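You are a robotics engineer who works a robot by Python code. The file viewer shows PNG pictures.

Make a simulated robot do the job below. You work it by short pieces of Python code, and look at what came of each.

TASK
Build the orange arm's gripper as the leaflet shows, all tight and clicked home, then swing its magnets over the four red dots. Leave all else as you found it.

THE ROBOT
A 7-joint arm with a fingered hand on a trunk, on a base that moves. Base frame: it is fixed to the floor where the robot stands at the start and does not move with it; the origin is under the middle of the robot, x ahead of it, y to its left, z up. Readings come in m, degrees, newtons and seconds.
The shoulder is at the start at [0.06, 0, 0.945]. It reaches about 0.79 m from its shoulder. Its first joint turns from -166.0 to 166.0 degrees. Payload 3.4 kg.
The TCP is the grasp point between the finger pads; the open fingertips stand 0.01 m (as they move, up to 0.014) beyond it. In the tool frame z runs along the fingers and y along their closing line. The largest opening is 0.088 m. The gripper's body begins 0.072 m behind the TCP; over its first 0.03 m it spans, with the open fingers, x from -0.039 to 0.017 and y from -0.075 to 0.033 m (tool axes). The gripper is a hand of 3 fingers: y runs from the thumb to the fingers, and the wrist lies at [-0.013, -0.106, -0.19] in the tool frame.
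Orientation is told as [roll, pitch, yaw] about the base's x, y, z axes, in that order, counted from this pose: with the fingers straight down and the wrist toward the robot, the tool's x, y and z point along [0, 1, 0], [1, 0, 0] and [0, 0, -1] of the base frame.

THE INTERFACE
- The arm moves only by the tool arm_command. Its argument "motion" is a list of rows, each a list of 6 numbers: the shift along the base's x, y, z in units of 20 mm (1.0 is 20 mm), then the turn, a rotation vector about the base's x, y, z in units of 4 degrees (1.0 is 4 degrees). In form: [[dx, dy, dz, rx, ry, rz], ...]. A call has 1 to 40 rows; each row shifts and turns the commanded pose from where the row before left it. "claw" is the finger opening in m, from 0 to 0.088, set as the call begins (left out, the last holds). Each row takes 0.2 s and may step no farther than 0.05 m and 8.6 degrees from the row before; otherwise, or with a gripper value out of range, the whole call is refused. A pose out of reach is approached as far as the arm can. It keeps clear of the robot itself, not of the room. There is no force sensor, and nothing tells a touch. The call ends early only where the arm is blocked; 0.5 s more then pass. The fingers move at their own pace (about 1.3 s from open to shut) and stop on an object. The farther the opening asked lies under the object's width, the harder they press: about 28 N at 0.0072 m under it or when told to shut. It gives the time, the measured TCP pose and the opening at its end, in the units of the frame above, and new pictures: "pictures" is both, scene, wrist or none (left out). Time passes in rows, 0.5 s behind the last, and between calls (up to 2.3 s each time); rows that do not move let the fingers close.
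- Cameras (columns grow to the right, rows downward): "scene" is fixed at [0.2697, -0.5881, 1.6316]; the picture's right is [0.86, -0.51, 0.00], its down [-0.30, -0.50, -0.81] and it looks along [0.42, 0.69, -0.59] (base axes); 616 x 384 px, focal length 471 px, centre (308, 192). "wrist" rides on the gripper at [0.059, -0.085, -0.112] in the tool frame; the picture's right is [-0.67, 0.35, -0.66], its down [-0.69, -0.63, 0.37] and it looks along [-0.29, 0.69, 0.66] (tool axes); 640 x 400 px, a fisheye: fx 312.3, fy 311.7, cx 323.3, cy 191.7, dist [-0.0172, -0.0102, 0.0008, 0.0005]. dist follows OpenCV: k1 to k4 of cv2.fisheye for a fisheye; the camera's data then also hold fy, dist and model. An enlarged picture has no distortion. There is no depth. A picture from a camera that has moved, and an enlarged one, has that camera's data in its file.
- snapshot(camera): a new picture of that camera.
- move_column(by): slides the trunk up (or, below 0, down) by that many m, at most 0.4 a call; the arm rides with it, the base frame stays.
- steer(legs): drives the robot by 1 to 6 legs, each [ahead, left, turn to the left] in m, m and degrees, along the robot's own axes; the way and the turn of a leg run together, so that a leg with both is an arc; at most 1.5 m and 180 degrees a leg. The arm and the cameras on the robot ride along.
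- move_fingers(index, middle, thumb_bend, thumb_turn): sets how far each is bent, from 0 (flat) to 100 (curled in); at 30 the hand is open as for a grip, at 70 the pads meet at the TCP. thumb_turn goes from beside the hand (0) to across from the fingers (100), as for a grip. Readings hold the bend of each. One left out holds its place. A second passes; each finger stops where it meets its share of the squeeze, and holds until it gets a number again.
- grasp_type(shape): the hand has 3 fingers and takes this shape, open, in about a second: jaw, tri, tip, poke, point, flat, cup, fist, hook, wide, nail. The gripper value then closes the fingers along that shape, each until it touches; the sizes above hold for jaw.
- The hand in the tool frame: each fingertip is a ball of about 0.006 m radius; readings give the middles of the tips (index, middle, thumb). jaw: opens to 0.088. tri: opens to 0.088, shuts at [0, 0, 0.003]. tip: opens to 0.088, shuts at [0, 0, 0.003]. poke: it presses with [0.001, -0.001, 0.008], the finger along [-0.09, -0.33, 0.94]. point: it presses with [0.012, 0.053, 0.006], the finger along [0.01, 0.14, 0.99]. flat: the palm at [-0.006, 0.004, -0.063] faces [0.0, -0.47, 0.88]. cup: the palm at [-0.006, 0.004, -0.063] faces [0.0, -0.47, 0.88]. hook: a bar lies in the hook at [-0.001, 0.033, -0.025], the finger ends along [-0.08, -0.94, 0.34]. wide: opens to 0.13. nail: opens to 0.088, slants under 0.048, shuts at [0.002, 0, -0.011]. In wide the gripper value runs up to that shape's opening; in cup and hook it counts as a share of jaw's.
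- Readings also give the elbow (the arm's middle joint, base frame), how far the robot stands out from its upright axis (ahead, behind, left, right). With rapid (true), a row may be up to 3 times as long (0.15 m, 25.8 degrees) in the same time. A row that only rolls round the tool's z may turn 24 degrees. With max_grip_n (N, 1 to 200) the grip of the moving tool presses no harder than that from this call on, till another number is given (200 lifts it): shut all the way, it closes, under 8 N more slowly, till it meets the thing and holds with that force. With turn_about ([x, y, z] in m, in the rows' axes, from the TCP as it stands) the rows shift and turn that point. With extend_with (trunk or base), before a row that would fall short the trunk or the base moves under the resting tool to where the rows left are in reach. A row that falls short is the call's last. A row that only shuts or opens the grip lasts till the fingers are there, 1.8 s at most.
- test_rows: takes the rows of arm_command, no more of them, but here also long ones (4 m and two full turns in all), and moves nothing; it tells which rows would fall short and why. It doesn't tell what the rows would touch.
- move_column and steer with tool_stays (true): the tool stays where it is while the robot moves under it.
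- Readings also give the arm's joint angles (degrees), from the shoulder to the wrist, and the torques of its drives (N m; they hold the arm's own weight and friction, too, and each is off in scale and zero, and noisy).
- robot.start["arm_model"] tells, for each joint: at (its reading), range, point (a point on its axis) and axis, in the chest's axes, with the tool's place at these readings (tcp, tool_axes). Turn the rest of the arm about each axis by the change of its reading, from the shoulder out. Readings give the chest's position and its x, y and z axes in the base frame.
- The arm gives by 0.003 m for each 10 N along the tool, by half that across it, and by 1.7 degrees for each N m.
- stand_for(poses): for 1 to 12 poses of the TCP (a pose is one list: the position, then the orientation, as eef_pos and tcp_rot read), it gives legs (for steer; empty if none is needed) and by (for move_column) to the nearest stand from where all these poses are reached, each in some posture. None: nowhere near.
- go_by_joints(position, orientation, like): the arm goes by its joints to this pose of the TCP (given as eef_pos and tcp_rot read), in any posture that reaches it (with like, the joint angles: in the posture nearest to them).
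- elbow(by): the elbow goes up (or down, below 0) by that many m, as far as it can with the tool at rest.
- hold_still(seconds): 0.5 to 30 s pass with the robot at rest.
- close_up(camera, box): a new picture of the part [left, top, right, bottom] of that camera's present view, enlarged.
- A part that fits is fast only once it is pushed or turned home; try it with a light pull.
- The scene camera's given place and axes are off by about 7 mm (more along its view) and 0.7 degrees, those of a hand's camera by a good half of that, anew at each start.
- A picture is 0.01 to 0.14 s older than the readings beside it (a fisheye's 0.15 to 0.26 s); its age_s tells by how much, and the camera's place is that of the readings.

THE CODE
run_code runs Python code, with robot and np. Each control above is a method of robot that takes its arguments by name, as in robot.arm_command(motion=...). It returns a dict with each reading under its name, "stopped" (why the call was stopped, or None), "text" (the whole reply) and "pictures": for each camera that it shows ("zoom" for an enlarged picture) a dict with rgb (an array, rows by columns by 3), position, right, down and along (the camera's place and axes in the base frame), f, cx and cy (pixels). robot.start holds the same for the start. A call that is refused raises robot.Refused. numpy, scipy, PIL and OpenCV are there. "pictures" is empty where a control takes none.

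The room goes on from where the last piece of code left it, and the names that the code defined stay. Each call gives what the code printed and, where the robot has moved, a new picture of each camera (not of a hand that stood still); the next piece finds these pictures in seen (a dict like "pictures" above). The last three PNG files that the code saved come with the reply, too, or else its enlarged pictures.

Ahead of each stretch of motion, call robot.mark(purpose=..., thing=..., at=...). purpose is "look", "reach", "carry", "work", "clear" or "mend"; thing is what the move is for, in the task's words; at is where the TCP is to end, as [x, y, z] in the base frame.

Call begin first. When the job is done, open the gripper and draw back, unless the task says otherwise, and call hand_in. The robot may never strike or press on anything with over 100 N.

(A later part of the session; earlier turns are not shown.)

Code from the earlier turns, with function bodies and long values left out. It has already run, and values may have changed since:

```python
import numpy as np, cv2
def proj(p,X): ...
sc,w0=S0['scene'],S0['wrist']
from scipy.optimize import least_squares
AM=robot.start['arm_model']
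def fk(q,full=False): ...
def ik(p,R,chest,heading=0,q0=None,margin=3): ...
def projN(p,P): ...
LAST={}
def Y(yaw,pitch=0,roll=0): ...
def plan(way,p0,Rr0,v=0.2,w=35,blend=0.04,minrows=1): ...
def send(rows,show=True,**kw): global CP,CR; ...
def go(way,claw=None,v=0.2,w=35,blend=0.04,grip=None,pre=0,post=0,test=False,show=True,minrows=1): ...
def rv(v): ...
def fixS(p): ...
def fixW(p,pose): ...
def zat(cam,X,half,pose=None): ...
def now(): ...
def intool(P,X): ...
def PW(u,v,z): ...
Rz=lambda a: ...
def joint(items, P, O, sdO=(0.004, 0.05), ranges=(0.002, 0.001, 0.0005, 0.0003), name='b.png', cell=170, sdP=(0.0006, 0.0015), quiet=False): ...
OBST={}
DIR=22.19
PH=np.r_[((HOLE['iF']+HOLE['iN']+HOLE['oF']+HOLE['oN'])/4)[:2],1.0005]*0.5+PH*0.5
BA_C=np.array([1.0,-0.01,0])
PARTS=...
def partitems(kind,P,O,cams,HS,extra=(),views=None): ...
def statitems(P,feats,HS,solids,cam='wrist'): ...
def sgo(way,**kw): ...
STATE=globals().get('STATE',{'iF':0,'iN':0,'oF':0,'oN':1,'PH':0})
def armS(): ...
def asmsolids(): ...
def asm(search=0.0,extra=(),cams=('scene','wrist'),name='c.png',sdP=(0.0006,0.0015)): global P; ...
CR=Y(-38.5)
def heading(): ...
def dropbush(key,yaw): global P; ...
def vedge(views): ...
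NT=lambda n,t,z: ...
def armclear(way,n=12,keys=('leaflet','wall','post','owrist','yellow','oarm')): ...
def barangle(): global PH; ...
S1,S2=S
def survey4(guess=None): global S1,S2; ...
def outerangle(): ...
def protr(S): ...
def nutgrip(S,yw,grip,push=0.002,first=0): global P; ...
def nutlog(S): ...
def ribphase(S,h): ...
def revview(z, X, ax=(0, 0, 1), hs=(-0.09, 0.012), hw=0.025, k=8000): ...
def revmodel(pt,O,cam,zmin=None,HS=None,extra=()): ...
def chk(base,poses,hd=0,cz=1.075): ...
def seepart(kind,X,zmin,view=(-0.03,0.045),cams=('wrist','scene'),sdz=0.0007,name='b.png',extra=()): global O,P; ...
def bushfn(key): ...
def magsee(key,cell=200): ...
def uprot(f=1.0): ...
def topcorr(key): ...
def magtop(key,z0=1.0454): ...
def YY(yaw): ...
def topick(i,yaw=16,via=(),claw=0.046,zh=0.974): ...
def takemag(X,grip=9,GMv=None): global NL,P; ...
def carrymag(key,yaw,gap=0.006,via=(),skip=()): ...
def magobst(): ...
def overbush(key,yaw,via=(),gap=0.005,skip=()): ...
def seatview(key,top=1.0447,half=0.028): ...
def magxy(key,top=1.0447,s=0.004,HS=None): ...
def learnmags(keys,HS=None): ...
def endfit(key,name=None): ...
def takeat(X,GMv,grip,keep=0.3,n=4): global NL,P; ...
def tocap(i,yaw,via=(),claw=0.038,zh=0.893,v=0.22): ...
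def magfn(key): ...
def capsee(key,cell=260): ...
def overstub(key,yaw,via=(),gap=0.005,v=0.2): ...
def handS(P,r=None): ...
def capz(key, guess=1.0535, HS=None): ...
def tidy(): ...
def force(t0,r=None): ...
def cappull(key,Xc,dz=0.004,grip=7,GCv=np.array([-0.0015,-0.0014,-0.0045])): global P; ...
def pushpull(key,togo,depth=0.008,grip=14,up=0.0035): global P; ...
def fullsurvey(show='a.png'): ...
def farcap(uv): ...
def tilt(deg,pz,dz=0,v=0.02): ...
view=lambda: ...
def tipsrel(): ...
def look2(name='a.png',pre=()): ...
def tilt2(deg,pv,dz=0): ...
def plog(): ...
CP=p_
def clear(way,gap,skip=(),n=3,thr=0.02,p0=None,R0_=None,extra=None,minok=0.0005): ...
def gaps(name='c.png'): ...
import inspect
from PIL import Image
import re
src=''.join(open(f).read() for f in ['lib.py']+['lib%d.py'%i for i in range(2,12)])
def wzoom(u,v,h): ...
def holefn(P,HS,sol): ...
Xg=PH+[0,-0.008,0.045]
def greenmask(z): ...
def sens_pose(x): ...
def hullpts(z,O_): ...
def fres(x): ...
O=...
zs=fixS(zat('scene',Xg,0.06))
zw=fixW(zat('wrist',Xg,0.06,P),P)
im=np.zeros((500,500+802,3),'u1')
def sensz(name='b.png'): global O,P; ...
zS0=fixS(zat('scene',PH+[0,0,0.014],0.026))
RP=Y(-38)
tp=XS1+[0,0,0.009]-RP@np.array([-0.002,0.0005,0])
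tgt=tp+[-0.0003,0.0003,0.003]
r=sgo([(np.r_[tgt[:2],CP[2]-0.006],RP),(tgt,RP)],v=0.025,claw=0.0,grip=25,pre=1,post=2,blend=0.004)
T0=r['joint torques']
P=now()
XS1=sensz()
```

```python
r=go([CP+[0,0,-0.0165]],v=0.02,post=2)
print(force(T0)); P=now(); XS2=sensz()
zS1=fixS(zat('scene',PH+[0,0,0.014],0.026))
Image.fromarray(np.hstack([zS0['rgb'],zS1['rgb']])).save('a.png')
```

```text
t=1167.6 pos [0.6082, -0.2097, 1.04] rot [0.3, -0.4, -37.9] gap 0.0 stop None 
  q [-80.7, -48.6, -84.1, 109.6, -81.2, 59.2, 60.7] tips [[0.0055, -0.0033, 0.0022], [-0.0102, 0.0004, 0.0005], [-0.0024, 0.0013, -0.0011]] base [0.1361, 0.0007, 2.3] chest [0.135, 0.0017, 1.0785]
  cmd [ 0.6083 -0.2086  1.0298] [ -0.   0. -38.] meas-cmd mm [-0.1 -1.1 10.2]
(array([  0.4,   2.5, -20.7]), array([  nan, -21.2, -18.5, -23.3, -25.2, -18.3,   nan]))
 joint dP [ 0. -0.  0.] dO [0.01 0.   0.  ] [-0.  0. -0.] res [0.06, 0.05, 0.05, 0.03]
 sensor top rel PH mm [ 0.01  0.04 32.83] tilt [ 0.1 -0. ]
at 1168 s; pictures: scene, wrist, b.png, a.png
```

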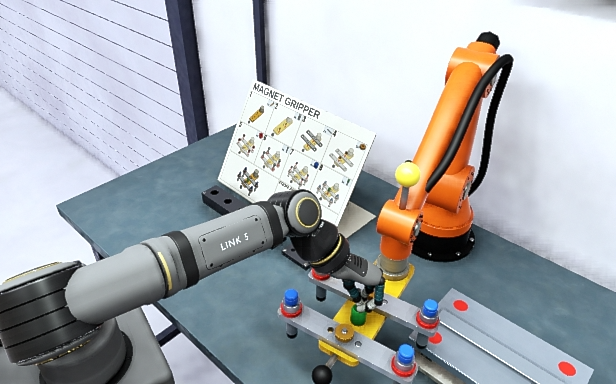

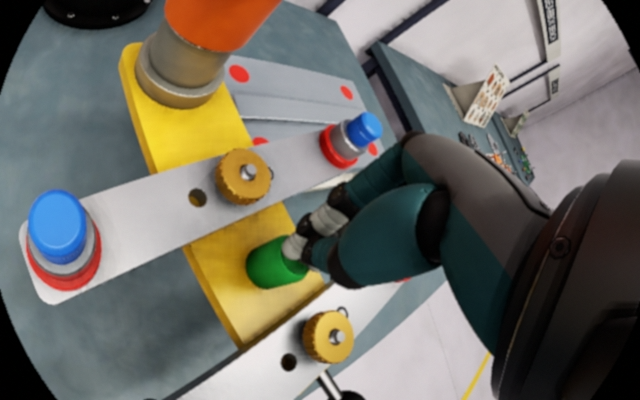

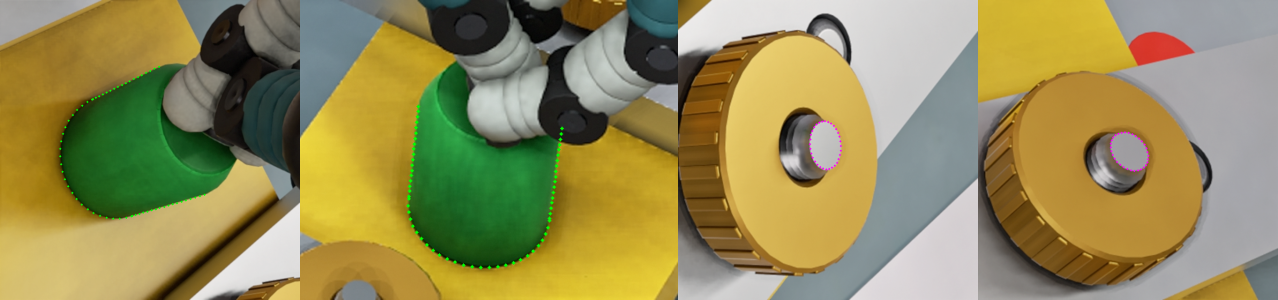

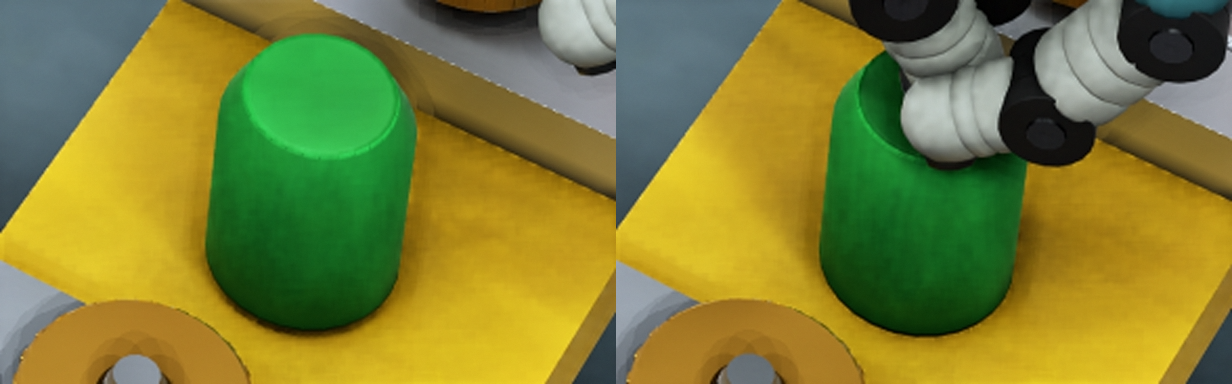

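```python
r=go([CP+[0,0,-0.0035]],v=0.015,post=2,show=False)
print(r['eef_pos'],r['fingertips'],force(T0)); P=now(); XS2=sensz()
zS2=fixS(zat('scene',PH+[0,0,0.014],0.026))
Image.fromarray(np.hstack([cv2.resize(z['rgb'][230:360,180:430],None,fx=2,fy=2,interpolation=cv2.INTER_CUBIC) for z in (zS0,zS1,zS2)])).save('a.png')
```

```text
[0.6082, -0.2097, 1.0399] [[0.0055, -0.0033, 0.0022], [-0.0074, 0.0015, 0.0021], [-0.0024, 0.0013, -0.0011]] (array([  4.1,   3.1, -29.9]), array([  nan, -28.4, -25.8, -31.5, -33.2, -16.2,   nan]))
 joint dP [ 0.01 -0.    0.  ] dO [-0.    0.04  0.06] [-0.  0. -0.] res [0.08, 0.06, 0.06, 0.04]
 sensor top rel PH mm [-0.08  0.16 32.92] tilt [0.1 0.1]
at 1169 s; pictures: scene, wrist, b.png, a.png
```

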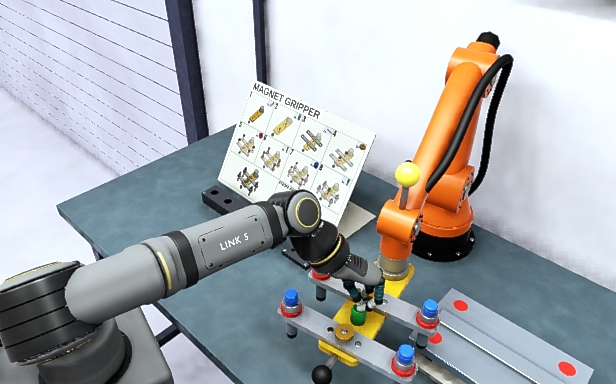

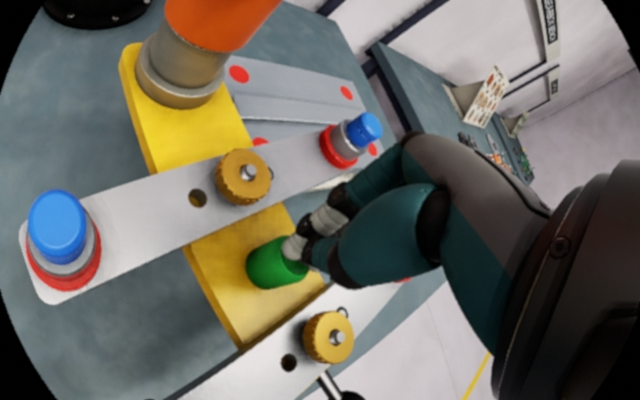

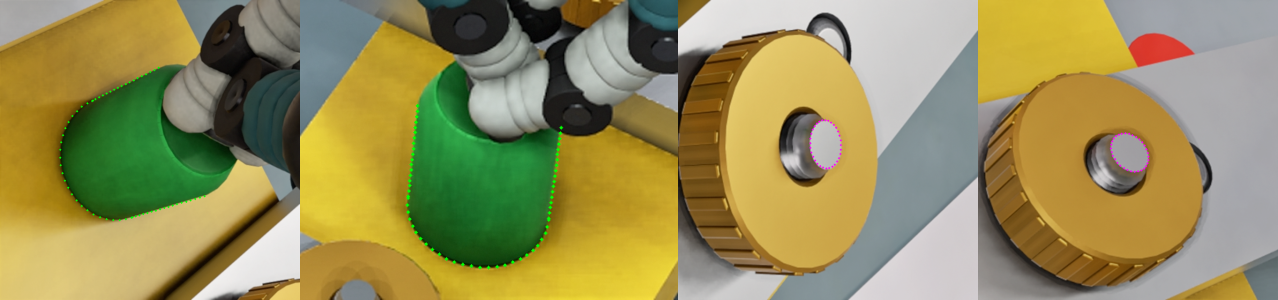

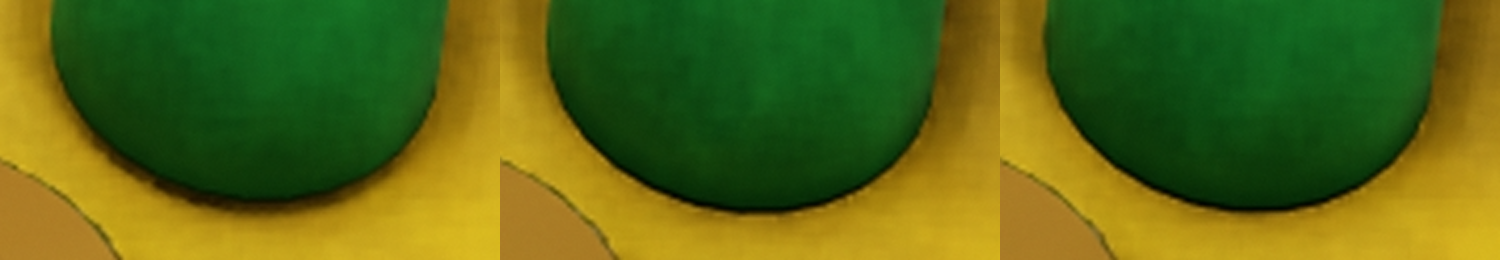

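```python
robot.mark(purpose='work',thing='green sensor (light pull check)',at=[float(PH[0]),float(PH[1]),1.024])
r=go([CP+[0,0,0.022]],v=0.05,show=False)
r=send([[0]*6]*3,claw=0.044,show=False)
P=now(); XS2=sensz(); print((intool(P,XS2)*1000).round(1),r['fingertips'])
GP=np.array([-0.0015,-0.0016,-0.011])
d=P[1]@(intool(P,XS2)-GP); print(d)
clear([CP+d],0.044,thr=0.03)
za,zb=cappull('PH',XS2,dz=0.004,grip=8,GCv=GP)
XS3=sensz()
Image.fromarray(np.hstack([za,zb])).save('a.png')
```

```text
joint dP [ 0.02 -0.02 -0.02] dO [0.   0.02 0.  ] [-0.1  0.  -0. ] res [0.03, 0.07, 0.05, 0.04]
 sensor top rel PH mm [-0.16  0.17 32.89] tilt [-0.   0.1]
[-2.6 -1.4 15.7] [[0.005, 0.0281, 0.003], [-0.0086, 0.0282, 0.004], [-0.0014, -0.0288, 0.0027]]
[-0.0005 -0.0009 -0.0267]
clearance: [('barIn', 9, 'index', 0.83), ('plate', 12, 'index', 0.83), ('barOut', 14, 'thumb', 0.83), ('nuts', 25, 'thumb', 0.83)]
 gripped [ 0.6078 -0.2106  1.0227] [[0.0056, 0.0152, 0.0033], [-0.0088, 0.0148, 0.0029], [0.0004, -0.0177, 0.0023]]
 pulled [ 0.6087 -0.2101  1.025 ] [[0.0056, 0.0152, 0.0033], [-0.0088, 0.0148, 0.0029], [0.0001, -0.0163, 0.0026]] [ 0.8 -0.8 -0.6] [0.67, 7.31, 6.94, -5.34, -0.82, -0.55, 0.04]
 joint dP [ 0.01 -0.02 -0.02] dO [0.   0.02 0.01] [-0.1  0.  -0. ] res [0.04, 0.06, 0.04, 0.03]
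 sensor top rel PH mm [-0.12  0.17 32.9 ] tilt [-0.   0.2]
at 1176 s; pictures: scene, wrist, b.png, a.png
```

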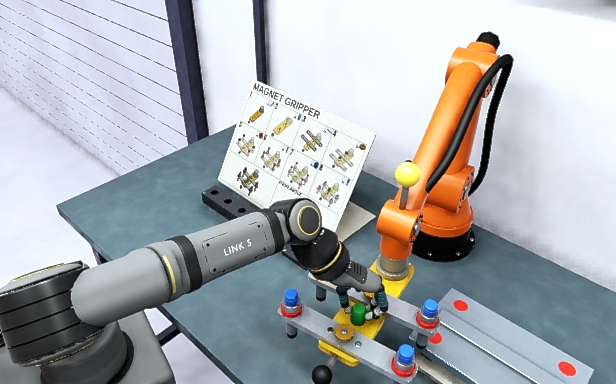

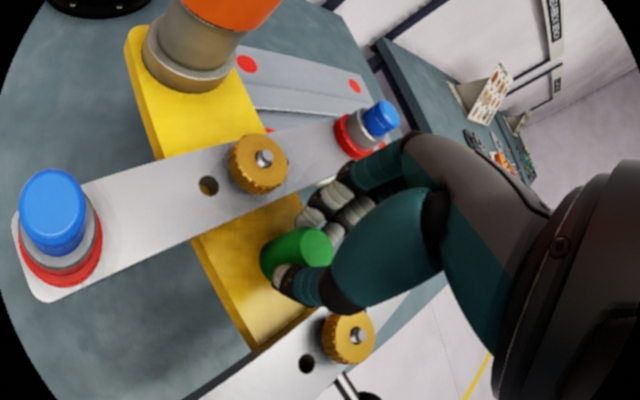

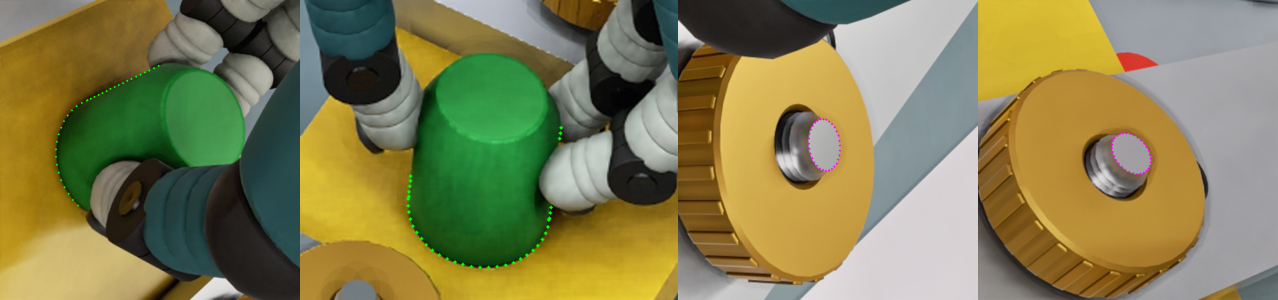

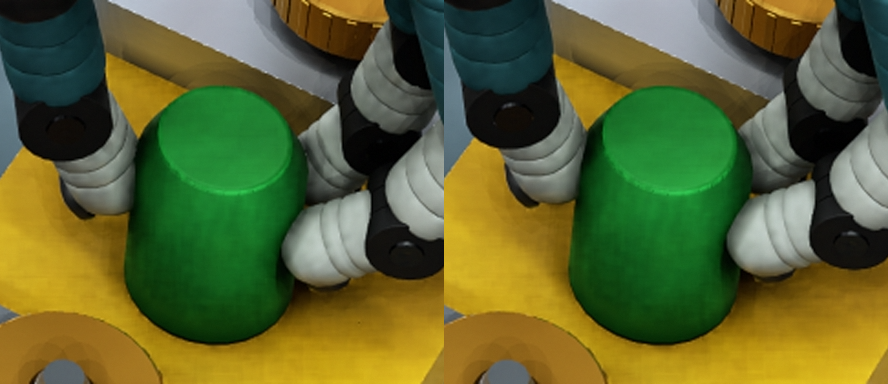

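```python
def desc(x):
    if isinstance(x,dict): return {k:(desc(v) if k!='rgb' else v.shape) for k,v in x.items() if k in('rgb','position','f')} if 'rgb' in x else {k:desc(v) for k,v in x.items()}
    if isinstance(x,(list,tuple)): return [desc(v) for v in x]
    return x
for n in ['DW1','DW1all','DW2','DW3','DW4','DOTW']:
    print(n,desc(globals()[n]))
DW5=[wzoom(u,v,26) for u,v in ((247,64),(354,86))]
DS=[fixS(robot.close_up(camera='scene',box=[u-26,v-16,u+26,v+16])['pictures']['zoom']) for u,v in ((461,305),(434,337),(567,367))]
allz=[]
for n in ['DW1','DW1all','DW2','DW3','DW4','DOTW','DW5','DS']:
    x=globals()[n]; x=[x] if isinstance(x,dict) and 'rgb' in x else (list(x.values()) if isinstance(x,dict) else x)
    allz+=[(n,z) for z in x if isinstance(z,dict) and 'rgb' in z]
ims=[cv2.putText(cv2.resize(z['rgb'],(200,200)).copy(),'%d %s'%(i,n),(3,14),0,0.5,(255,255,0),1) for i,(n,z) in enumerate(allz)]
while len(ims)%7: ims.append(np.zeros((200,200,3),'u1'))
Image.fromarray(np.vstack([np.hstack(ims[i:i+7]) for i in range(0,len(ims),7)])).save('a.png')
```

```text
DW1 [{'position': array([ 0.5876, -0.1462,  1.2218]), 'f': 2387.5, 'rgb': (640, 640, 3)}, {'position': array([ 0.5876, -0.1462,  1.2218]), 'f': 2387.5, 'rgb': (640, 640, 3)}]
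DW1all {'position': array([ 0.5876, -0.1462,  1.2218]), 'f': 1001.1, 'rgb': (640, 640, 3)}
DW2 {'position': array([ 0.4926, -0.1704,  1.2228]), 'f': 1148.7, 'rgb': (640, 640, 3)}
DW3 {'position': array([ 0.6054, -0.1269,  1.1789]), 'f': 1085.2, 'rgb': (640, 640, 3)}
DW4 [{'position': array([ 0.5814, -0.1128,  1.1913]), 'f': 2387.5, 'rgb': (640, 640, 3)}, {'position': array([ 0.5814, -0.1128,  1.1913]), 'f': 2387.5, 'rgb': (640, 640, 3)}, {'position': array([ 0.5814, -0.1128,  1.1913]), 'f': 2387.5, 'rgb': (640, 640, 3)}, {'position': array([ 0.5814, -0.1128,  1.1913]), 'f': 2387.5, 'rgb': (640, 640, 3)}]
DOTW {'position': array([0.7147, 0.0691, 1.0059]), 'f': 649.9, 'rgb': (640, 640, 3)}
at 1176 s; pictures: a.png
```

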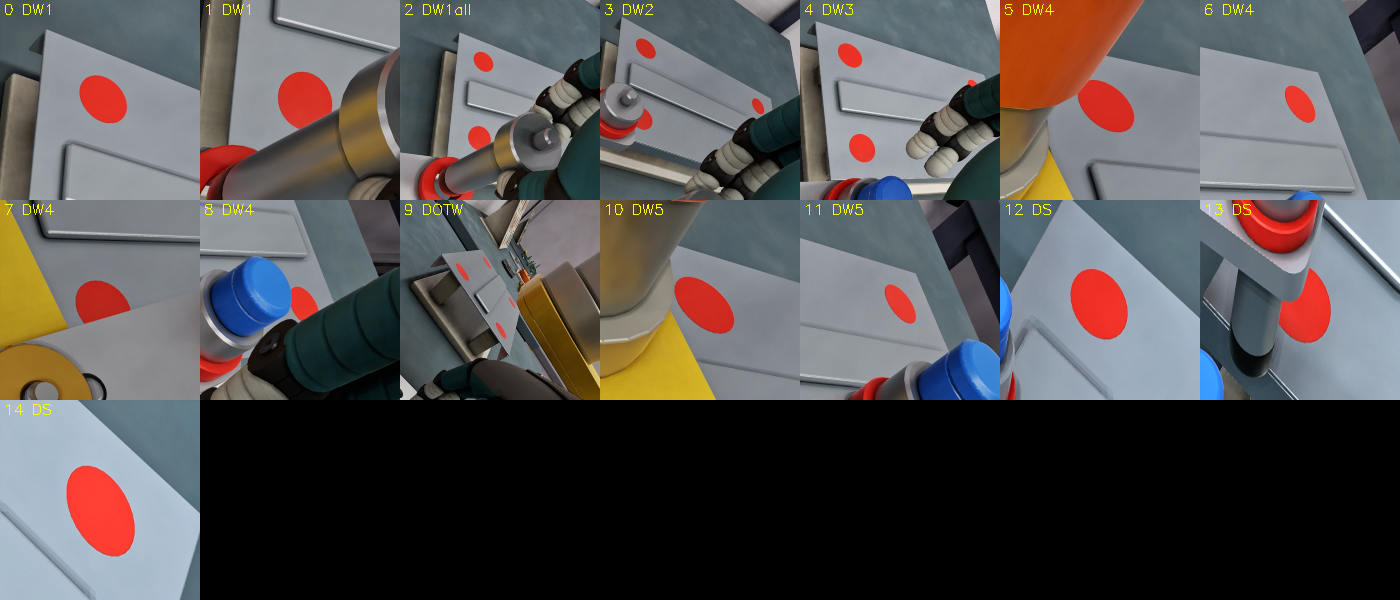

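```python
def redpts(z):
    a=z['rgb'].astype('f4'); red=(a[...,0]-0.5*(a[...,1]+a[...,2]))/(a.sum(2)/3+10)
    m=(red>0.7)&(a[...,1]<a[...,0]*0.45)&(np.abs(a[...,1]-a[...,2])<0.16*a[...,0])
    m=cv2.morphologyEx(m.astype('u1'),cv2.MORPH_OPEN,np.ones((3,3),'u1')); out=[]
    for c in cv2.findContours(m,cv2.RETR_EXTERNAL,cv2.CHAIN_APPROX_NONE)[0]:
        if len(c)>30: out.append(c[:,0].astype(float))
    return out
def plane_pts(z,uv,h):
    d=z['along'][None]+((uv[:,0:1]-z['cx'])/z['f'])*z['right'][None]+((uv[:,1:2]-z['cy'])/z['f'])*z['down'][None]
    return z['position']+d*((h-z['position'][2])/d[:,2])[:,None]
G0=np.array([(0.837,-0.218),(0.740,-0.246),(0.888,-0.410),(0.791,-0.438)])
for h in (0.92,0.93,0.94):
    print('h',h)
    for i,(n,z) in enumerate(allz):
        for uv in redpts(z):
            Q=plane_pts(z,uv,h)[:,:2]; c=Q.mean(0); k=np.linalg.norm(G0-c,axis=1).argmin()
            if np.linalg.norm(G0[k]-c)<0.06 and h in(0.92,0.93):
                s=least_squares(lambda x:np.linalg.norm(Q-x[:2],axis=1)-x[2],[*c,0.013],loss='cauchy',f_scale=0.0003)
                print(' ',i,n,k,s.x.round(4),round(float(np.median(np.abs(s.fun)))*1000,2))
```

```text
h 0.92
  0 DW1 0 [ 0.8451 -0.2401  0.014 ] 0.04
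  1 DW1 1 [ 0.7017 -0.2457  0.0116] 1.59
  1 DW1 1 [ 0.7475 -0.2686  0.014 ] 0.06
  2 DW1all 1 [ 0.6905 -0.2567  0.0185] 5.71
  2 DW1all 1 [ 0.7476 -0.2684  0.0137] 0.1
  2 DW1all 0 [ 0.8451 -0.2399  0.0137] 0.1
  3 DW2 1 [ 0.7525 -0.2303  0.0377] 4.82
  3 DW2 2 [ 0.9031 -0.4344  0.0134] 0.15
  3 DW2 1 [ 0.7529 -0.1985  0.02  ] 0.44
  3 DW2 0 [ 0.8461 -0.2394  0.0137] 0.11
  4 DW3 1 [ 0.7236 -0.2312  0.0344] 2.25
  4 DW3 1 [ 0.7477 -0.2688  0.0139] 0.06
  4 DW3 2 [ 0.9038 -0.436   0.0128] 0.22
  4 DW3 0 [ 0.8455 -0.2402  0.0138] 0.09
  5 DW4 0 [ 0.8469 -0.241   0.0141] 0.05
  6 DW4 2 [ 0.9049 -0.4375  0.014 ] 0.07
  7 DW4 1 [ 0.7487 -0.2694  0.0141] 0.07
  8 DW4 3 [ 0.8064 -0.4658  0.014 ] 0.15
  9 DOTW 1 [ 0.7462 -0.2851  0.013 ] 0.42
  9 DOTW 3 [ 0.8054 -0.4869  0.0097] 0.94
  9 DOTW 0 [ 0.8468 -0.2554  0.0135] 0.36
  9 DOTW 2 [ 0.9061 -0.4569  0.0111] 0.88
  10 DW5 0 [ 0.8456 -0.2406  0.014 ] 0.05
  11 DW5 3 [ 0.8504 -0.3626  0.0446] 1.48
  11 DW5 2 [ 0.903  -0.436   0.0139] 0.09
  12 DS 1 [ 0.7794 -0.2337  0.0073] 0.54
  12 DS 0 [ 0.8443 -0.2366  0.0139] 0.04
  13 DS 1 [ 0.7478 -0.2648  0.0139] 0.09
  13 DS 1 [ 0.7624 -0.2297  0.0201] 0.32
  14 DS 2 [ 0.9009 -0.4297  0.0139] 0.04
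h 0.93
  0 DW1 0 [ 0.8366 -0.237   0.0136] 0.04
  1 DW1 1 [ 0.698  -0.2424  0.0112] 1.55
  1 DW1 1 [ 0.7422 -0.2645  0.0136] 0.05
  2 DW1all 1 [ 0.6871 -0.253   0.0179] 5.53
  2 DW1all 1 [ 0.7423 -0.2644  0.0133] 0.1
  2 DW1all 0 [ 0.8366 -0.2368  0.0133] 0.1
  3 DW2 1 [ 0.7439 -0.2284  0.0365] 4.66
  3 DW2 2 [ 0.8896 -0.4256  0.0129] 0.15
  3 DW2 1 [ 0.7444 -0.1974  0.0196] 0.42
  3 DW2 0 [ 0.8344 -0.2372  0.0132] 0.1
  4 DW3 1 [ 0.7192 -0.2271  0.0332] 2.14
  4 DW3 1 [ 0.7422 -0.2633  0.0134] 0.06
  4 DW3 2 [ 0.8923 -0.424   0.0123] 0.21
  4 DW3 0 [ 0.8362 -0.2358  0.0133] 0.08
  5 DW4 0 [ 0.8371 -0.2363  0.0136] 0.04
  6 DW4 2 [ 0.893  -0.4256  0.0135] 0.07
  7 DW4 1 [ 0.7425 -0.2637  0.0136] 0.07
  8 DW4 3 [ 0.7982 -0.4528  0.0135] 0.15
  9 DOTW 1 [ 0.7426 -0.2439  0.0114] 0.37
  9 DOTW 3 [ 0.7948 -0.4222  0.0086] 0.8
  9 DOTW 0 [ 0.8315 -0.2176  0.0119] 0.32
  9 DOTW 2 [ 0.8838 -0.3957  0.0098] 0.79
  10 DW5 0 [ 0.8334 -0.2349  0.0134] 0.05
  11 DW5 2 [ 0.8882 -0.4214  0.0132] 0.08
  12 DS 1 [ 0.7724 -0.2387  0.0072] 0.53
  12 DS 0 [ 0.8363 -0.2415  0.0137] 0.04
  13 DS 1 [ 0.7412 -0.2693  0.0137] 0.09
  13 DS 1 [ 0.7556 -0.2348  0.0199] 0.32
  14 DS 2 [ 0.8922 -0.432   0.0137] 0.04
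h 0.94
at 1176 s; pictures: none, as the robot has not moved
```

```python
G1=np.array([(0.8413,-0.2387),(0.7452,-0.2667),(0.8975,-0.4308),(0.8015,-0.4588)])
obs=[]
for i,(n,z) in enumerate(allz):
    for uv in redpts(z):
        Q=plane_pts(z,uv,0.9243)[:,:2]; k=np.linalg.norm(G1-Q.mean(0),axis=1).argmin()
        if np.linalg.norm(G1[k]-Q.mean(0))<0.011: obs.append((n,z,uv[::3],k))
LOC=np.array([(.05,.1),(-.05,.1),(.05,-.1),(-.05,-.1)])
def dres(x,obs=obs):
    D=x[:2]+LOC@Rz(x[2])[:2,:2].T
    return np.concatenate([(np.linalg.norm(plane_pts(z,uv,x[3])[:,:2]-D[k],axis=1)-x[4])*(0.3 if n=='DOTW' else 1) for n,z,uv,k in obs])
s=least_squares(dres,[0.8214,-0.3488,16.2,0.9243,0.0138],loss='cauchy',f_scale=0.0005,x_scale=[.001,.001,.3,.001,.001])
print(s.x,np.median(np.abs(s.fun))); DC=s.x[:2].copy(); DDIR=s.x[2]; ZD=s.x[3]; DOTS=DC+LOC@Rz(DDIR)[:2,:2].T; print(DOTS)
FLT=DC+0.14*Rz(DDIR)[:2,0]; BAX=np.array([0.9995,-0.0126]); print('flange target',FLT,np.linalg.norm(FLT-BAX),'now',PW(.14,0,0)[:2],np.linalg.norm(PW(.14,0,0)[:2]-BAX),BA_C)
def ang(v): return np.degrees(np.arctan2(v[1],v[0]))%360
A0=ang(PW(.14,0,0)[:2]-BAX); A1=ang(FLT-BAX); print(A0,A1,DIR+180-A0,DDIR+180-A1)
def chain(a,b):  # a: arm angle, b: plate angle relative to the arm
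    fl=BAX+0.30*Rz(a)[:2,0]; d=a+b-180; return fl,d,np.r_[fl-0.258*Rz(d)[:2,0],0.9946]
for a,b in ((A0,0),(A0,-40),(A1,DDIR+180-A1)): 
    fl,d,bl=chain(a,b); print(a,b,d,bl,proj(fixS(sc),bl),proj(fixS(sc),np.r_[fl-0.14*Rz(d)[:2,0],1.0]))
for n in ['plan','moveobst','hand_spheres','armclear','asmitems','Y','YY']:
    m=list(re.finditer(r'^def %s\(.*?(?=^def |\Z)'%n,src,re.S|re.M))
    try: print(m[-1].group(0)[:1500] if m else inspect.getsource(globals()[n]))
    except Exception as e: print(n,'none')
```

```text
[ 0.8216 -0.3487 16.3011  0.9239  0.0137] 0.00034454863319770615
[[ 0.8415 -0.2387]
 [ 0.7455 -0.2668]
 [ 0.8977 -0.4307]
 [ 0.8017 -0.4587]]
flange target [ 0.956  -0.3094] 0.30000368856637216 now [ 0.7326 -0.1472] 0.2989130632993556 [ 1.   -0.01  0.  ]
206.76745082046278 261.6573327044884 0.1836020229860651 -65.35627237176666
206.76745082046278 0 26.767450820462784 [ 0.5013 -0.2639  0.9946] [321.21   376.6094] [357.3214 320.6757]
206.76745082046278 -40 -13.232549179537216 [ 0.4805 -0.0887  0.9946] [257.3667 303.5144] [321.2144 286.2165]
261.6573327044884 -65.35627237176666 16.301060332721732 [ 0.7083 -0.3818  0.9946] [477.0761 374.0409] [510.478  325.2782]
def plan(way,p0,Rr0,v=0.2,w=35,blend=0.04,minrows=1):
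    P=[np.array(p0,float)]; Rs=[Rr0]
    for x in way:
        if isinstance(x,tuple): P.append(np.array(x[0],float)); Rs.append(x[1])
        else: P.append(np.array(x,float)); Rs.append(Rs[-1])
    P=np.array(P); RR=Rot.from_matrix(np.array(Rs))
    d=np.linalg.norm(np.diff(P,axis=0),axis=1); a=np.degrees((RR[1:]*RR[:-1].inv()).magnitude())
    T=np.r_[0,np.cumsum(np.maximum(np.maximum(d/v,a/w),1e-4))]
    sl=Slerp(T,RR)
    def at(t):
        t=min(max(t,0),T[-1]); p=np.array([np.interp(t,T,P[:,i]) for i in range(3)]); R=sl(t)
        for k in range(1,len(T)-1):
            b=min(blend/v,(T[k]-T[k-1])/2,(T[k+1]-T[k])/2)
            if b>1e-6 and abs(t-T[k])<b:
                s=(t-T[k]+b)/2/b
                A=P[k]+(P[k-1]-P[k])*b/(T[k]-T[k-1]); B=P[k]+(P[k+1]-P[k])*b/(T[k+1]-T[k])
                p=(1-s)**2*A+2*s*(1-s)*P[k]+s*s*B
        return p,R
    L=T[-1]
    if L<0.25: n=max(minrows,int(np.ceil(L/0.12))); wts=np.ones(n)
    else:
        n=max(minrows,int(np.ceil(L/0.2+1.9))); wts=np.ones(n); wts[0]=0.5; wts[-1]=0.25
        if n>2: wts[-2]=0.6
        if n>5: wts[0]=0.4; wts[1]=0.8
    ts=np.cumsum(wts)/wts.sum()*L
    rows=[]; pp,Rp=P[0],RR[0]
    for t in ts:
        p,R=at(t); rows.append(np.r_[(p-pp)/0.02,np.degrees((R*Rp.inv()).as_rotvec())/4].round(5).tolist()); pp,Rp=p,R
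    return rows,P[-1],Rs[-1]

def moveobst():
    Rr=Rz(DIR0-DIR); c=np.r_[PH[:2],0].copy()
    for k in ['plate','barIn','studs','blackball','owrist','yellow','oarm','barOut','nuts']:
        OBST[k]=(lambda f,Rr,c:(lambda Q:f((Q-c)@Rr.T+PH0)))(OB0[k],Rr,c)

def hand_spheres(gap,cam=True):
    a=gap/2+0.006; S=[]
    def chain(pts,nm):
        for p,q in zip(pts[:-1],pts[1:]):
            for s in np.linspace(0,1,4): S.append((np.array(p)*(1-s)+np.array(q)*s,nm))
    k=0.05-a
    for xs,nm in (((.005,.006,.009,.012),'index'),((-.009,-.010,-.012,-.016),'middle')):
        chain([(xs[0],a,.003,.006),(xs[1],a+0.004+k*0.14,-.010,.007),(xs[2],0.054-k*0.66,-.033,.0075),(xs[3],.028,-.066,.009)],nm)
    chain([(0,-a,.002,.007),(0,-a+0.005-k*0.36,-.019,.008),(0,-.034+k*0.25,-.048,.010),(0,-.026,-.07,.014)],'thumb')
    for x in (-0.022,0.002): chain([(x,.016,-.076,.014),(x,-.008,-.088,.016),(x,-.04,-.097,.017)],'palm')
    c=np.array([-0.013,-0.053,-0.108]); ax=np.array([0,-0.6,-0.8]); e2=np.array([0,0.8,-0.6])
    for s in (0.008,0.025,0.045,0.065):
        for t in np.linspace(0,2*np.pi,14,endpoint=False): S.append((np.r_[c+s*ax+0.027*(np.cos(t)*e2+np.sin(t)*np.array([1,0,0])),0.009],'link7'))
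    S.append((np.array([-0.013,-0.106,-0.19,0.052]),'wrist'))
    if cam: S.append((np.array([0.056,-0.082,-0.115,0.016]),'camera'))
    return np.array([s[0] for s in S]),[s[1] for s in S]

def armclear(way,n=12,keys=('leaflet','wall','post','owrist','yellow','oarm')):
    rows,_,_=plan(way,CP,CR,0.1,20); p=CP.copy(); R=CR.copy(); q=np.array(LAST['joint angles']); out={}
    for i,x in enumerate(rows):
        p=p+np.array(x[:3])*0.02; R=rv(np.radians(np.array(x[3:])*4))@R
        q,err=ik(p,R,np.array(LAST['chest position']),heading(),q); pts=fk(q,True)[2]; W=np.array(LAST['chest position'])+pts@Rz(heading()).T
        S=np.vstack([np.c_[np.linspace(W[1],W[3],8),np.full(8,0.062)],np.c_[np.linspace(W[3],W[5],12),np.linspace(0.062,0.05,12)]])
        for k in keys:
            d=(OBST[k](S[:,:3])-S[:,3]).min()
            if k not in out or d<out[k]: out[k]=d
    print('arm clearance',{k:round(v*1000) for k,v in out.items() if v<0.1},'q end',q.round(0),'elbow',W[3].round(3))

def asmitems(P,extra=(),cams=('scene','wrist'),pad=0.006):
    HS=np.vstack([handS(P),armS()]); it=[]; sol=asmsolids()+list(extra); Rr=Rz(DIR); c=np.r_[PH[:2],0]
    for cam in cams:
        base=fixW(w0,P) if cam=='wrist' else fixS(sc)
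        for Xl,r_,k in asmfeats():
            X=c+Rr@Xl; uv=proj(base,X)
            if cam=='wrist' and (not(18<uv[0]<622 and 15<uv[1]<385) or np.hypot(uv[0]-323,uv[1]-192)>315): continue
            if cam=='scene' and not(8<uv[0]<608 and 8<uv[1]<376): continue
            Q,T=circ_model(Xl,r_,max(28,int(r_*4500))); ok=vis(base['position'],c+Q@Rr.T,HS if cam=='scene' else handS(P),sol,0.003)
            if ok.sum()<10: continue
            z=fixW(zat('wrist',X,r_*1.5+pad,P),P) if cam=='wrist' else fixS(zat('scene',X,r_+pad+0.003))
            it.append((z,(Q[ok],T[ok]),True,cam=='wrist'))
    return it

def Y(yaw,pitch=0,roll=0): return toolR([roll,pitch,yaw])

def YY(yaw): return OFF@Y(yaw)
at 1176 s; pictures: none, as the robot has not moved
```

```python
B1=DDIR+180-A1
GB=np.array([-0.0015,-0.001,0.0005])   # ball centre in the tool frame
def ballpose(a,b,yo,tilt,lift=0):
    fl,d,bl=chain(a,b); R=Rz(d)@rv(np.radians([0,-tilt,0]))@Y(yo); return bl-R@GB-lift*R[:,2],R
PHs,DIRs=PH.copy(),DIR
for yo,tilt in ((-90,15),(-90,25),(-70,15),(-70,25),(-55,15),(-55,25),(-45,20)):
    pre=ballpose(A0,0,yo,tilt,0.05)
    way=[(CP+[0,0,0.06],CR),(pre[0]+[0,0,0.03],pre[1]),pre]+[ballpose(a,b,yo,tilt) for a,b in ((A0,0),(A0,-20),(A0,-40),(A0+18,-48),(A0+36,-57),(A1,B1))]+[ballpose(A1,B1,yo,tilt,0.05)]
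    rows=plan(way,CP,CR,0.25,45,0.0)[0]
    print(yo,tilt,len(rows),robot.test_rows(motion=rows[:40])['text'][:420].replace('\n',' | '))
    try: clear([ballpose(A0,0,yo,tilt)],0.05,p0=pre[0],R0_=pre[1],thr=0.04,skip=('blackball',))
    except AssertionError: pass
```

```text
-90 15 22 every row is in reach | fingertips at the last pose, as now bent (base frame): [[0.708, -0.399, 1.043], [0.694, -0.404, 1.039], [0.694, -0.37, 1.042]]
clearance: [('plate', 31, 'index', 0.89), ('barOut', 38, 'index', 0.89)]
-90 25 22 would fall short: row 10, 11, 12 (row 10: joint 4 at its end (1 is at the shoulder); short by 0.036 m and 7.0 degrees; another posture of the arm reaches the last pose; with extend_with the robot looks for a place from which the rows are in reach) | fingertips at the last pose, as now bent (base frame): [[0.7, -0.402, 1.041], [0.687, -0.406, 1.035], [0.686, -0.372, 1.04]]
clearance: [('plate', 31, 'index', 0.89), ('barOut', 38, 'index', 0.89)]
-70 15 21 would fall short: row 9, 10, 11 (row 9: joint 4 at its end (1 is at the shoulder); short by 0.033 m and 7.0 degrees; another posture of the arm reaches the last pose; with extend_with the robot looks for a place from which the rows are in reach) | fingertips at the last pose, as now bent (base frame): [[0.712, -0.395, 1.044], [0.7, -0.403, 1.04], [0.689, -0.372, 1.041]]
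clearance: [('plate', 21, 'index', 0.89), ('barOut', 26, 'index', 0.89), ('nuts', 40, 'index', 0.89)]
-70 25 21 would fall short: row 8, 9, 10, 11, 12, 13 (row 8: joint 4 at its end (1 is at the shoulder); short by 0.016 m and 4.0 degrees; another posture of the arm reaches the last pose; with extend_with the robot looks for a place from which the rows are in reach) | fingertips at the last pose, as now bent (base frame): [[0.704, -0.397, 1.043], [0.693, -0.406, 1.037], [0.682, -0.374, 1.038]]
clearance: [('plate', 22, 'index', 0.89), ('barOut', 28, 'index', 0.89)]
-55 15 21 would fall short: row 9, 10, 11, 12 (row 9: joint 4 at its end (1 is at the shoulder); short by 0.037 m and 8.0 degrees; another posture of the arm reaches the last pose; with extend_with the robot looks for a place from which the rows are in reach) | fingertips at the last pose, as now bent (base frame): [[0.713, -0.39, 1.045], [0.704, -0.402, 1.042], [0.686, -0.374, 1.04]]
clearance: [('plate', 14, 'index', 0.89), ('barOut', 19, 'index', 0.89), ('nuts', 30, 'index', 0.89)]
-55 25 21 would fall short: row 8, 9, 10, 11, 12, 13 (row 8: joint 4 at its end (1 is at the shoulder); short by 0.006 m and 1.0 degrees; another posture of the arm reaches the last pose; with extend_with the robot looks for a place from which the rows are in reach) | fingertips at the last pose, as now bent (base frame): [[0.705, -0.393, 1.045], [0.697, -0.404, 1.039], [0.678, -0.376, 1.036]]
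clearance: [('plate', 16, 'index', 0.89), ('barOut', 22, 'index', 0.89), ('nuts', 32, 'index', 0.89)]
-45 20 21 would fall short: row 9, 10, 11, 12, 13 (row 9: joint 4 at its end (1 is at the shoulder); short by 0.031 m and 6.0 degrees; another posture of the arm reaches the last pose; with extend_with the robot looks for a place from which the rows are in reach) | fingertips at the last pose, as now bent (base frame): [[0.709, -0.389, 1.045], [0.703, -0.402, 1.042], [0.68, -0.377, 1.037]]
clearance: [('plate', 12, 'index', 0.89), ('barOut', 16, 'index', 0.89), ('nuts', 25, 'index', 0.89)]
at 1176 s; pictures: scene, wrist
```

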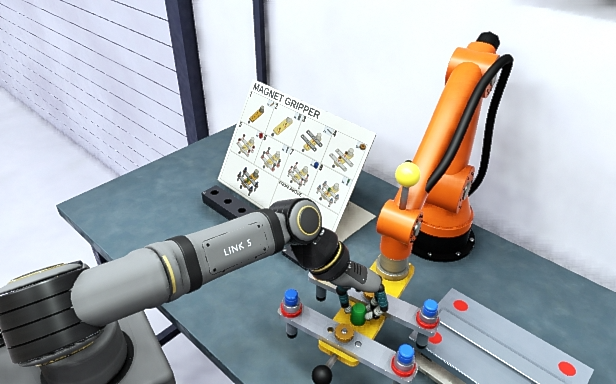

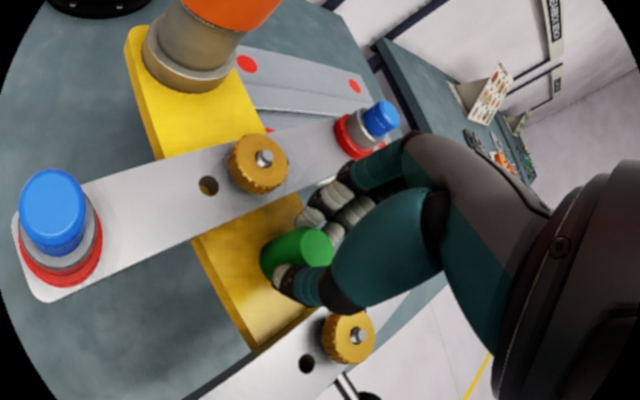

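```python
print([ (j['range']) for j in AM['joints']] if 'joints' in AM else AM.keys())
for yo,tilt in ((-90,8),(-90,12),(-90,15),(-80,10)):
    q=np.array(LAST['joint angles']); print(yo,tilt)
    for a,b in ((A0,0),(A0,-20),(A0,-35),(A0,-40),(A0+18,-48),(A0+36,-57),(A1,B1)):
        p_,R_=ballpose(a,b,yo,tilt)
        q,err=ik(p_,R_,np.array(LAST['chest position']),heading(),q); pts=fk(q,True)[2]
        print('  ',round(a),round(b),p_.round(3),q.round(0),round(float(np.linalg.norm(pts[5]-pts[1])),3),np.round(err,4))
```

```text
dict_keys(['at', 'range', 'point', 'axis', 'slides', 'tcp', 'tool_axes'])
-90 8
   207 0 [ 0.503 -0.264  0.995] [-53. -51. -78. 129. -90.  57.  86.] 0.31 0.0002
   207 -20 [ 0.477 -0.179  0.995] [-55. -41. -65. 140. -80.  72. 119.] 0.263 0.0001
   207 -35 [ 0.478 -0.112  0.995] [-67. -26. -63. 137. -63.  78. 139.] 0.277 0.0001
   207 -40 [ 0.482 -0.09   0.995] [-72. -19. -65. 134. -55.  78. 143.] 0.29 0.0001
   225 -48 [ 0.53  -0.21   0.995] [-44.   6. -68. 123. -42.  44. 104.] 0.334 0.0006
   243 -57 [ 0.607 -0.306  0.995] [ -1.  27. -41.  98. -15.  33.  67.] 0.428 0.0005
   262 -65 [ 0.71  -0.382  0.995] [ 25.  52. -23.  52.  -1.  45.  45.] 0.543 0.0005
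-90 12
   207 0 [ 0.503 -0.264  0.995] [-51. -54. -77. 130. -91.  55.  86.] 0.305 0.0002
   207 -20 [ 0.477 -0.179  0.995] [-52. -44. -63. 143. -83.  70. 121.] 0.251 0.0001
   207 -35 [ 0.478 -0.112  0.995] [-64. -28. -59. 140. -66.  76. 143.] 0.263 0.0009
   207 -40 [ 0.482 -0.09   0.995] [-69. -21. -60. 137. -59.  77. 148.] 0.277 0.0001
   225 -48 [ 0.53  -0.21   0.995] [-52.   0. -75. 127. -51.  43. 113.] 0.321 0.0008
   243 -57 [ 0.607 -0.306  0.995] [ -0.  25. -40. 101. -15.  29.  69.] 0.417 0.0006
   262 -65 [ 0.71  -0.382  0.995] [ 26.  49. -21.  57.  -0.  40.  45.] 0.535 0.0005
-90 15
   207 0 [ 0.503 -0.264  0.995] [-49. -56. -77. 131. -92.  53.  87.] 0.301 0.0002
   207 -20 [ 0.477 -0.179  0.995] [-20. -23. -40. 144. -68.  45. 116.] 0.246 3.0453
   207 -35 [ 0.477 -0.112  0.995] [-27. -17. -27. 142. -56.  61. 138.] 0.254 0.0001
   207 -40 [ 0.482 -0.09   0.995] [-30. -13. -25. 139. -51.  65. 144.] 0.268 0.0
   225 -48 [ 0.53  -0.21   0.995] [-17.  -2. -39. 129. -55.  41. 117.] 0.311 0.0002
   243 -57 [ 0.607 -0.306  0.995] [ 14.  20. -24. 104. -29.  27.  81.] 0.409 0.0005
   262 -65 [ 0.71  -0.382  0.995] [ 35.  46.  -5.  61. -15.  37.  53.] 0.528 0.0004
-80 10
   207 0 [ 0.503 -0.264  0.995] [-49. -57. -77. 131. -91.  52.  74.] 0.304 0.0002
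   207 -20 [ 0.477 -0.179  0.995] [-20. -24. -41. 144. -69.  44. 105.] 0.246 2.4346
   207 -35 [ 0.478 -0.112  0.995] [-27. -18. -28. 143. -58.  60. 127.] 0.252 0.0001
   207 -40 [ 0.482 -0.09   0.995] [-30. -14. -25. 140. -53.  64. 133.] 0.266 0.0
   225 -48 [ 0.53  -0.21   0.995] [-17.  -2. -41. 129. -55.  38. 106.] 0.311 0.0002
   243 -57 [ 0.607 -0.306  0.995] [ 16.  20. -22. 103. -27.  25.  67.] 0.41 0.0005
   262 -65 [ 0.71  -0.382  0.995] [ 36.  47.  -3.  60. -14.  36.  40.] 0.53 0.0005
at 1176 s; pictures: none, as the robot has not moved
```

```python
def sensob(Q):
    d=np.hypot(*(Q[:,:2]-PH[:2]).T)-0.013; h=Q[:,2]-1.0335
    return np.where((d<0)&(h<0),np.maximum(d,h),np.hypot(np.maximum(d,0),np.maximum(h,0)))
OBST['sensor']=sensob
GB=np.array([-0.0005,-0.001,0.0005])
preB=ballpose(A0,0,-90,9,0.030); grB=ballpose(A0,0,-90,9)
wayB=[(CP+[0,0,0.04],CR),(np.r_[preB[0][:2]*0.7+CP[:2]*0.3,1.072],Y(-55,-3)),(preB[0]-0.022*preB[1][:,2],preB[1]),preB]
clear(wayB,0.048,thr=0.035); armclear(wayB)
robot.mark(purpose='clear',thing='green sensor',at=[float(x) for x in wayB[0][0]])
r=send([[0]*6]*2,claw=0.048,show=False)
robot.mark(purpose='reach',thing='black ball handle of the orange arm',at=[float(x) for x in grB[0]])
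r=sgo(wayB,v=0.12,blend=0.02,post=2)
asm()
XB=PW(-0.118,0,0.9946)
zs=fixS(zat('scene',XB+[0,0,0.012],0.03)); zw=fixW(zat('wrist',XB,0.04,P),P)
def drawball(z,X,r_=0.016):
    im=(255*(z['rgb']/255.)**0.6).astype('u1').copy(); d=X-z['position']; D=np.linalg.norm(d); d/=D; e1=np.cross(d,[0,0,1.]); e1/=np.linalg.norm(e1); e2=np.cross(d,e1)
    t=np.linspace(0,2*np.pi,50)[:,None]; Q=X-d*r_*r_/D+r_*np.sqrt(1-(r_/D)**2)*(np.cos(t)*e1+np.sin(t)*e2)
    for uv in projN(z,Q): cv2.circle(im,(int(round(uv[0])),int(round(uv[1]))),2,(0,255,0),-1)
    return im
Image.fromarray(np.hstack([cv2.resize(drawball(zw,XB),(384,384)),drawball(zs,XB)])).save('a.png')
print((intool(P,XB)*1000).round(1))
```

```text
clearance: [('sensor', 11, 'thumb', 0.0), ('barIn', 13, 'index', 0.0), ('barOut', 17, 'thumb', 0.0), ('plate', 19, 'index', 0.0), ('nuts', 25, 'thumb', 0.0)]
arm clearance {} q end [-50. -52. -72. 127. -84.  60.  81.] elbow [ 0.102 -0.174  1.245]
t=1180.7 pos [0.5004, -0.2672, 1.0258] rot [9.2, 0.0, -63.4] gap 0.0455 stop None 
  q [-50.4, -51.1, -73.2, 126.7, -84.4, 58.7, 80.8] tips [[0.0052, 0.0288, 0.0027], [-0.0092, 0.0301, 0.0038], [0.0004, -0.03, 0.0032]] base [0.1361, 0.0007, 2.3] chest [0.137, 0.0019, 1.0786]
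  cmd [ 0.4979 -0.2667  1.0248] [  9.    -0.   -63.23] meas-cmd mm [ 2.5 -0.5  1. ]
 asm PH [ 0.6077 -0.2103] DIR 26.91 moved mm [-0.1   0.33] deg -0.04 n 6 6
[-0.6 -2.7 33.2]
at 1181 s; pictures: scene, wrist, c.png, a.png
```

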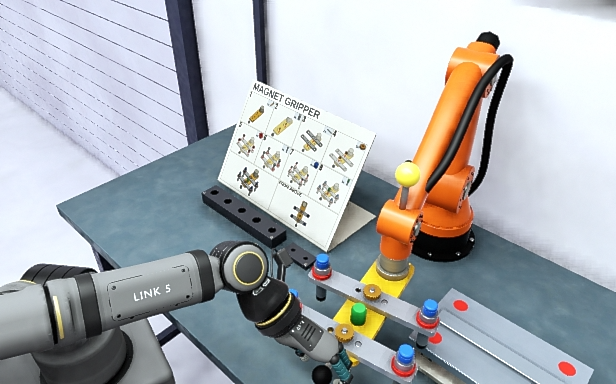

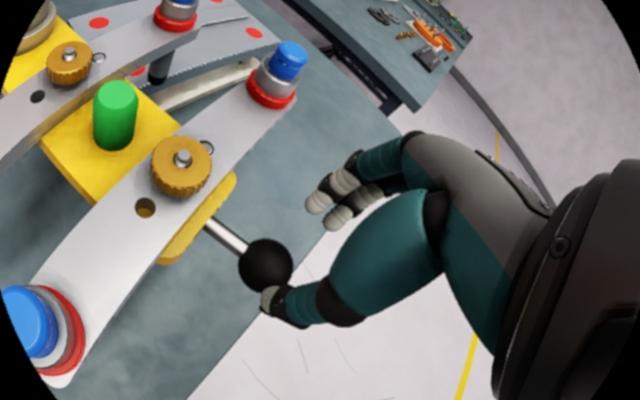

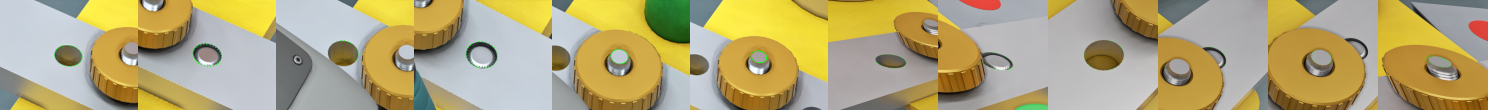

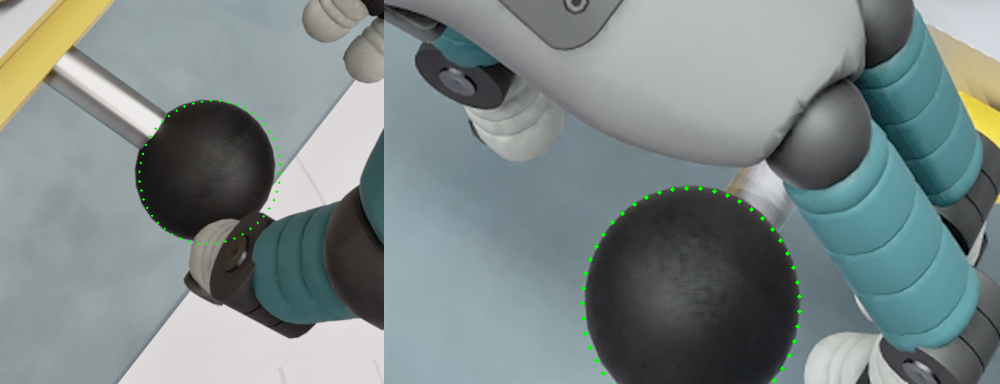

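```python
GB=np.array([-0.0005,-0.0012,0.0])
d=P[1]@(intool(P,XB)+[0.0005,0,0]-GB); err=P[0]-CP; print(d,err)
tg=CP+d+0.5*(err-np.array([0.001,0.0002,0.0006]))
clear([tg],0.048,thr=0.03,skip=('blackball',))
r=sgo([tg],v=0.06,show=False)
r=send([[0]*6]*5,claw=0.0,max_grip_n=28)
T0=r['joint torques']
asm(); XB=PW(-0.118,0,0.9946); print((intool(P,XB)*1000).round(1),((P[0]-CP)*1000).round(1))
zw=fixW(zat('wrist',XB,0.04,P),P); zs=fixS(zat('scene',XB+[0,0,0.012],0.03))
Image.fromarray(np.hstack([cv2.resize(drawball(zw,XB),(384,384)),drawball(zs,XB)])).save('a.png')
```

```text
[ 0.0045  0.004  -0.0327] [ 0.0015 -0.0016  0.0026]
clearance: []
t=1184.7 pos [0.4967, -0.2699, 1.0016] rot [8.7, -0.6, -63.8] gap 0.0025 stop stopped in row 5: the arm was blocked; the commanded pose is now the measured one 
  q [-51.2, -50.5, -77.4, 129.1, -88.8, 55.9, 84.7] tips [[0.0035, -0.0072, -0.0042], [-0.0092, -0.0077, -0.0028], [0.0005, 0.0141, -0.0099]] base [0.1364, 0.0009, 2.3] chest [0.1372, 0.001, 1.077]
STOPPED stopped in row 5: the arm was blocked; the commanded pose is now the measured one
  cmd [ 0.4967 -0.2699  1.0016] [  8.7  -0.6 -63.8] meas-cmd mm [0. 0. 0.]
 asm PH [ 0.6082 -0.211 ] DIR 27.60 moved mm [ 0.46 -0.7 ] deg 0.69 n 6 3
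[ 7.1 -1.3  8.6] [ 0.  -0.5  0.5]
at 1185 s; pictures: scene, wrist, c.png, a.png
```

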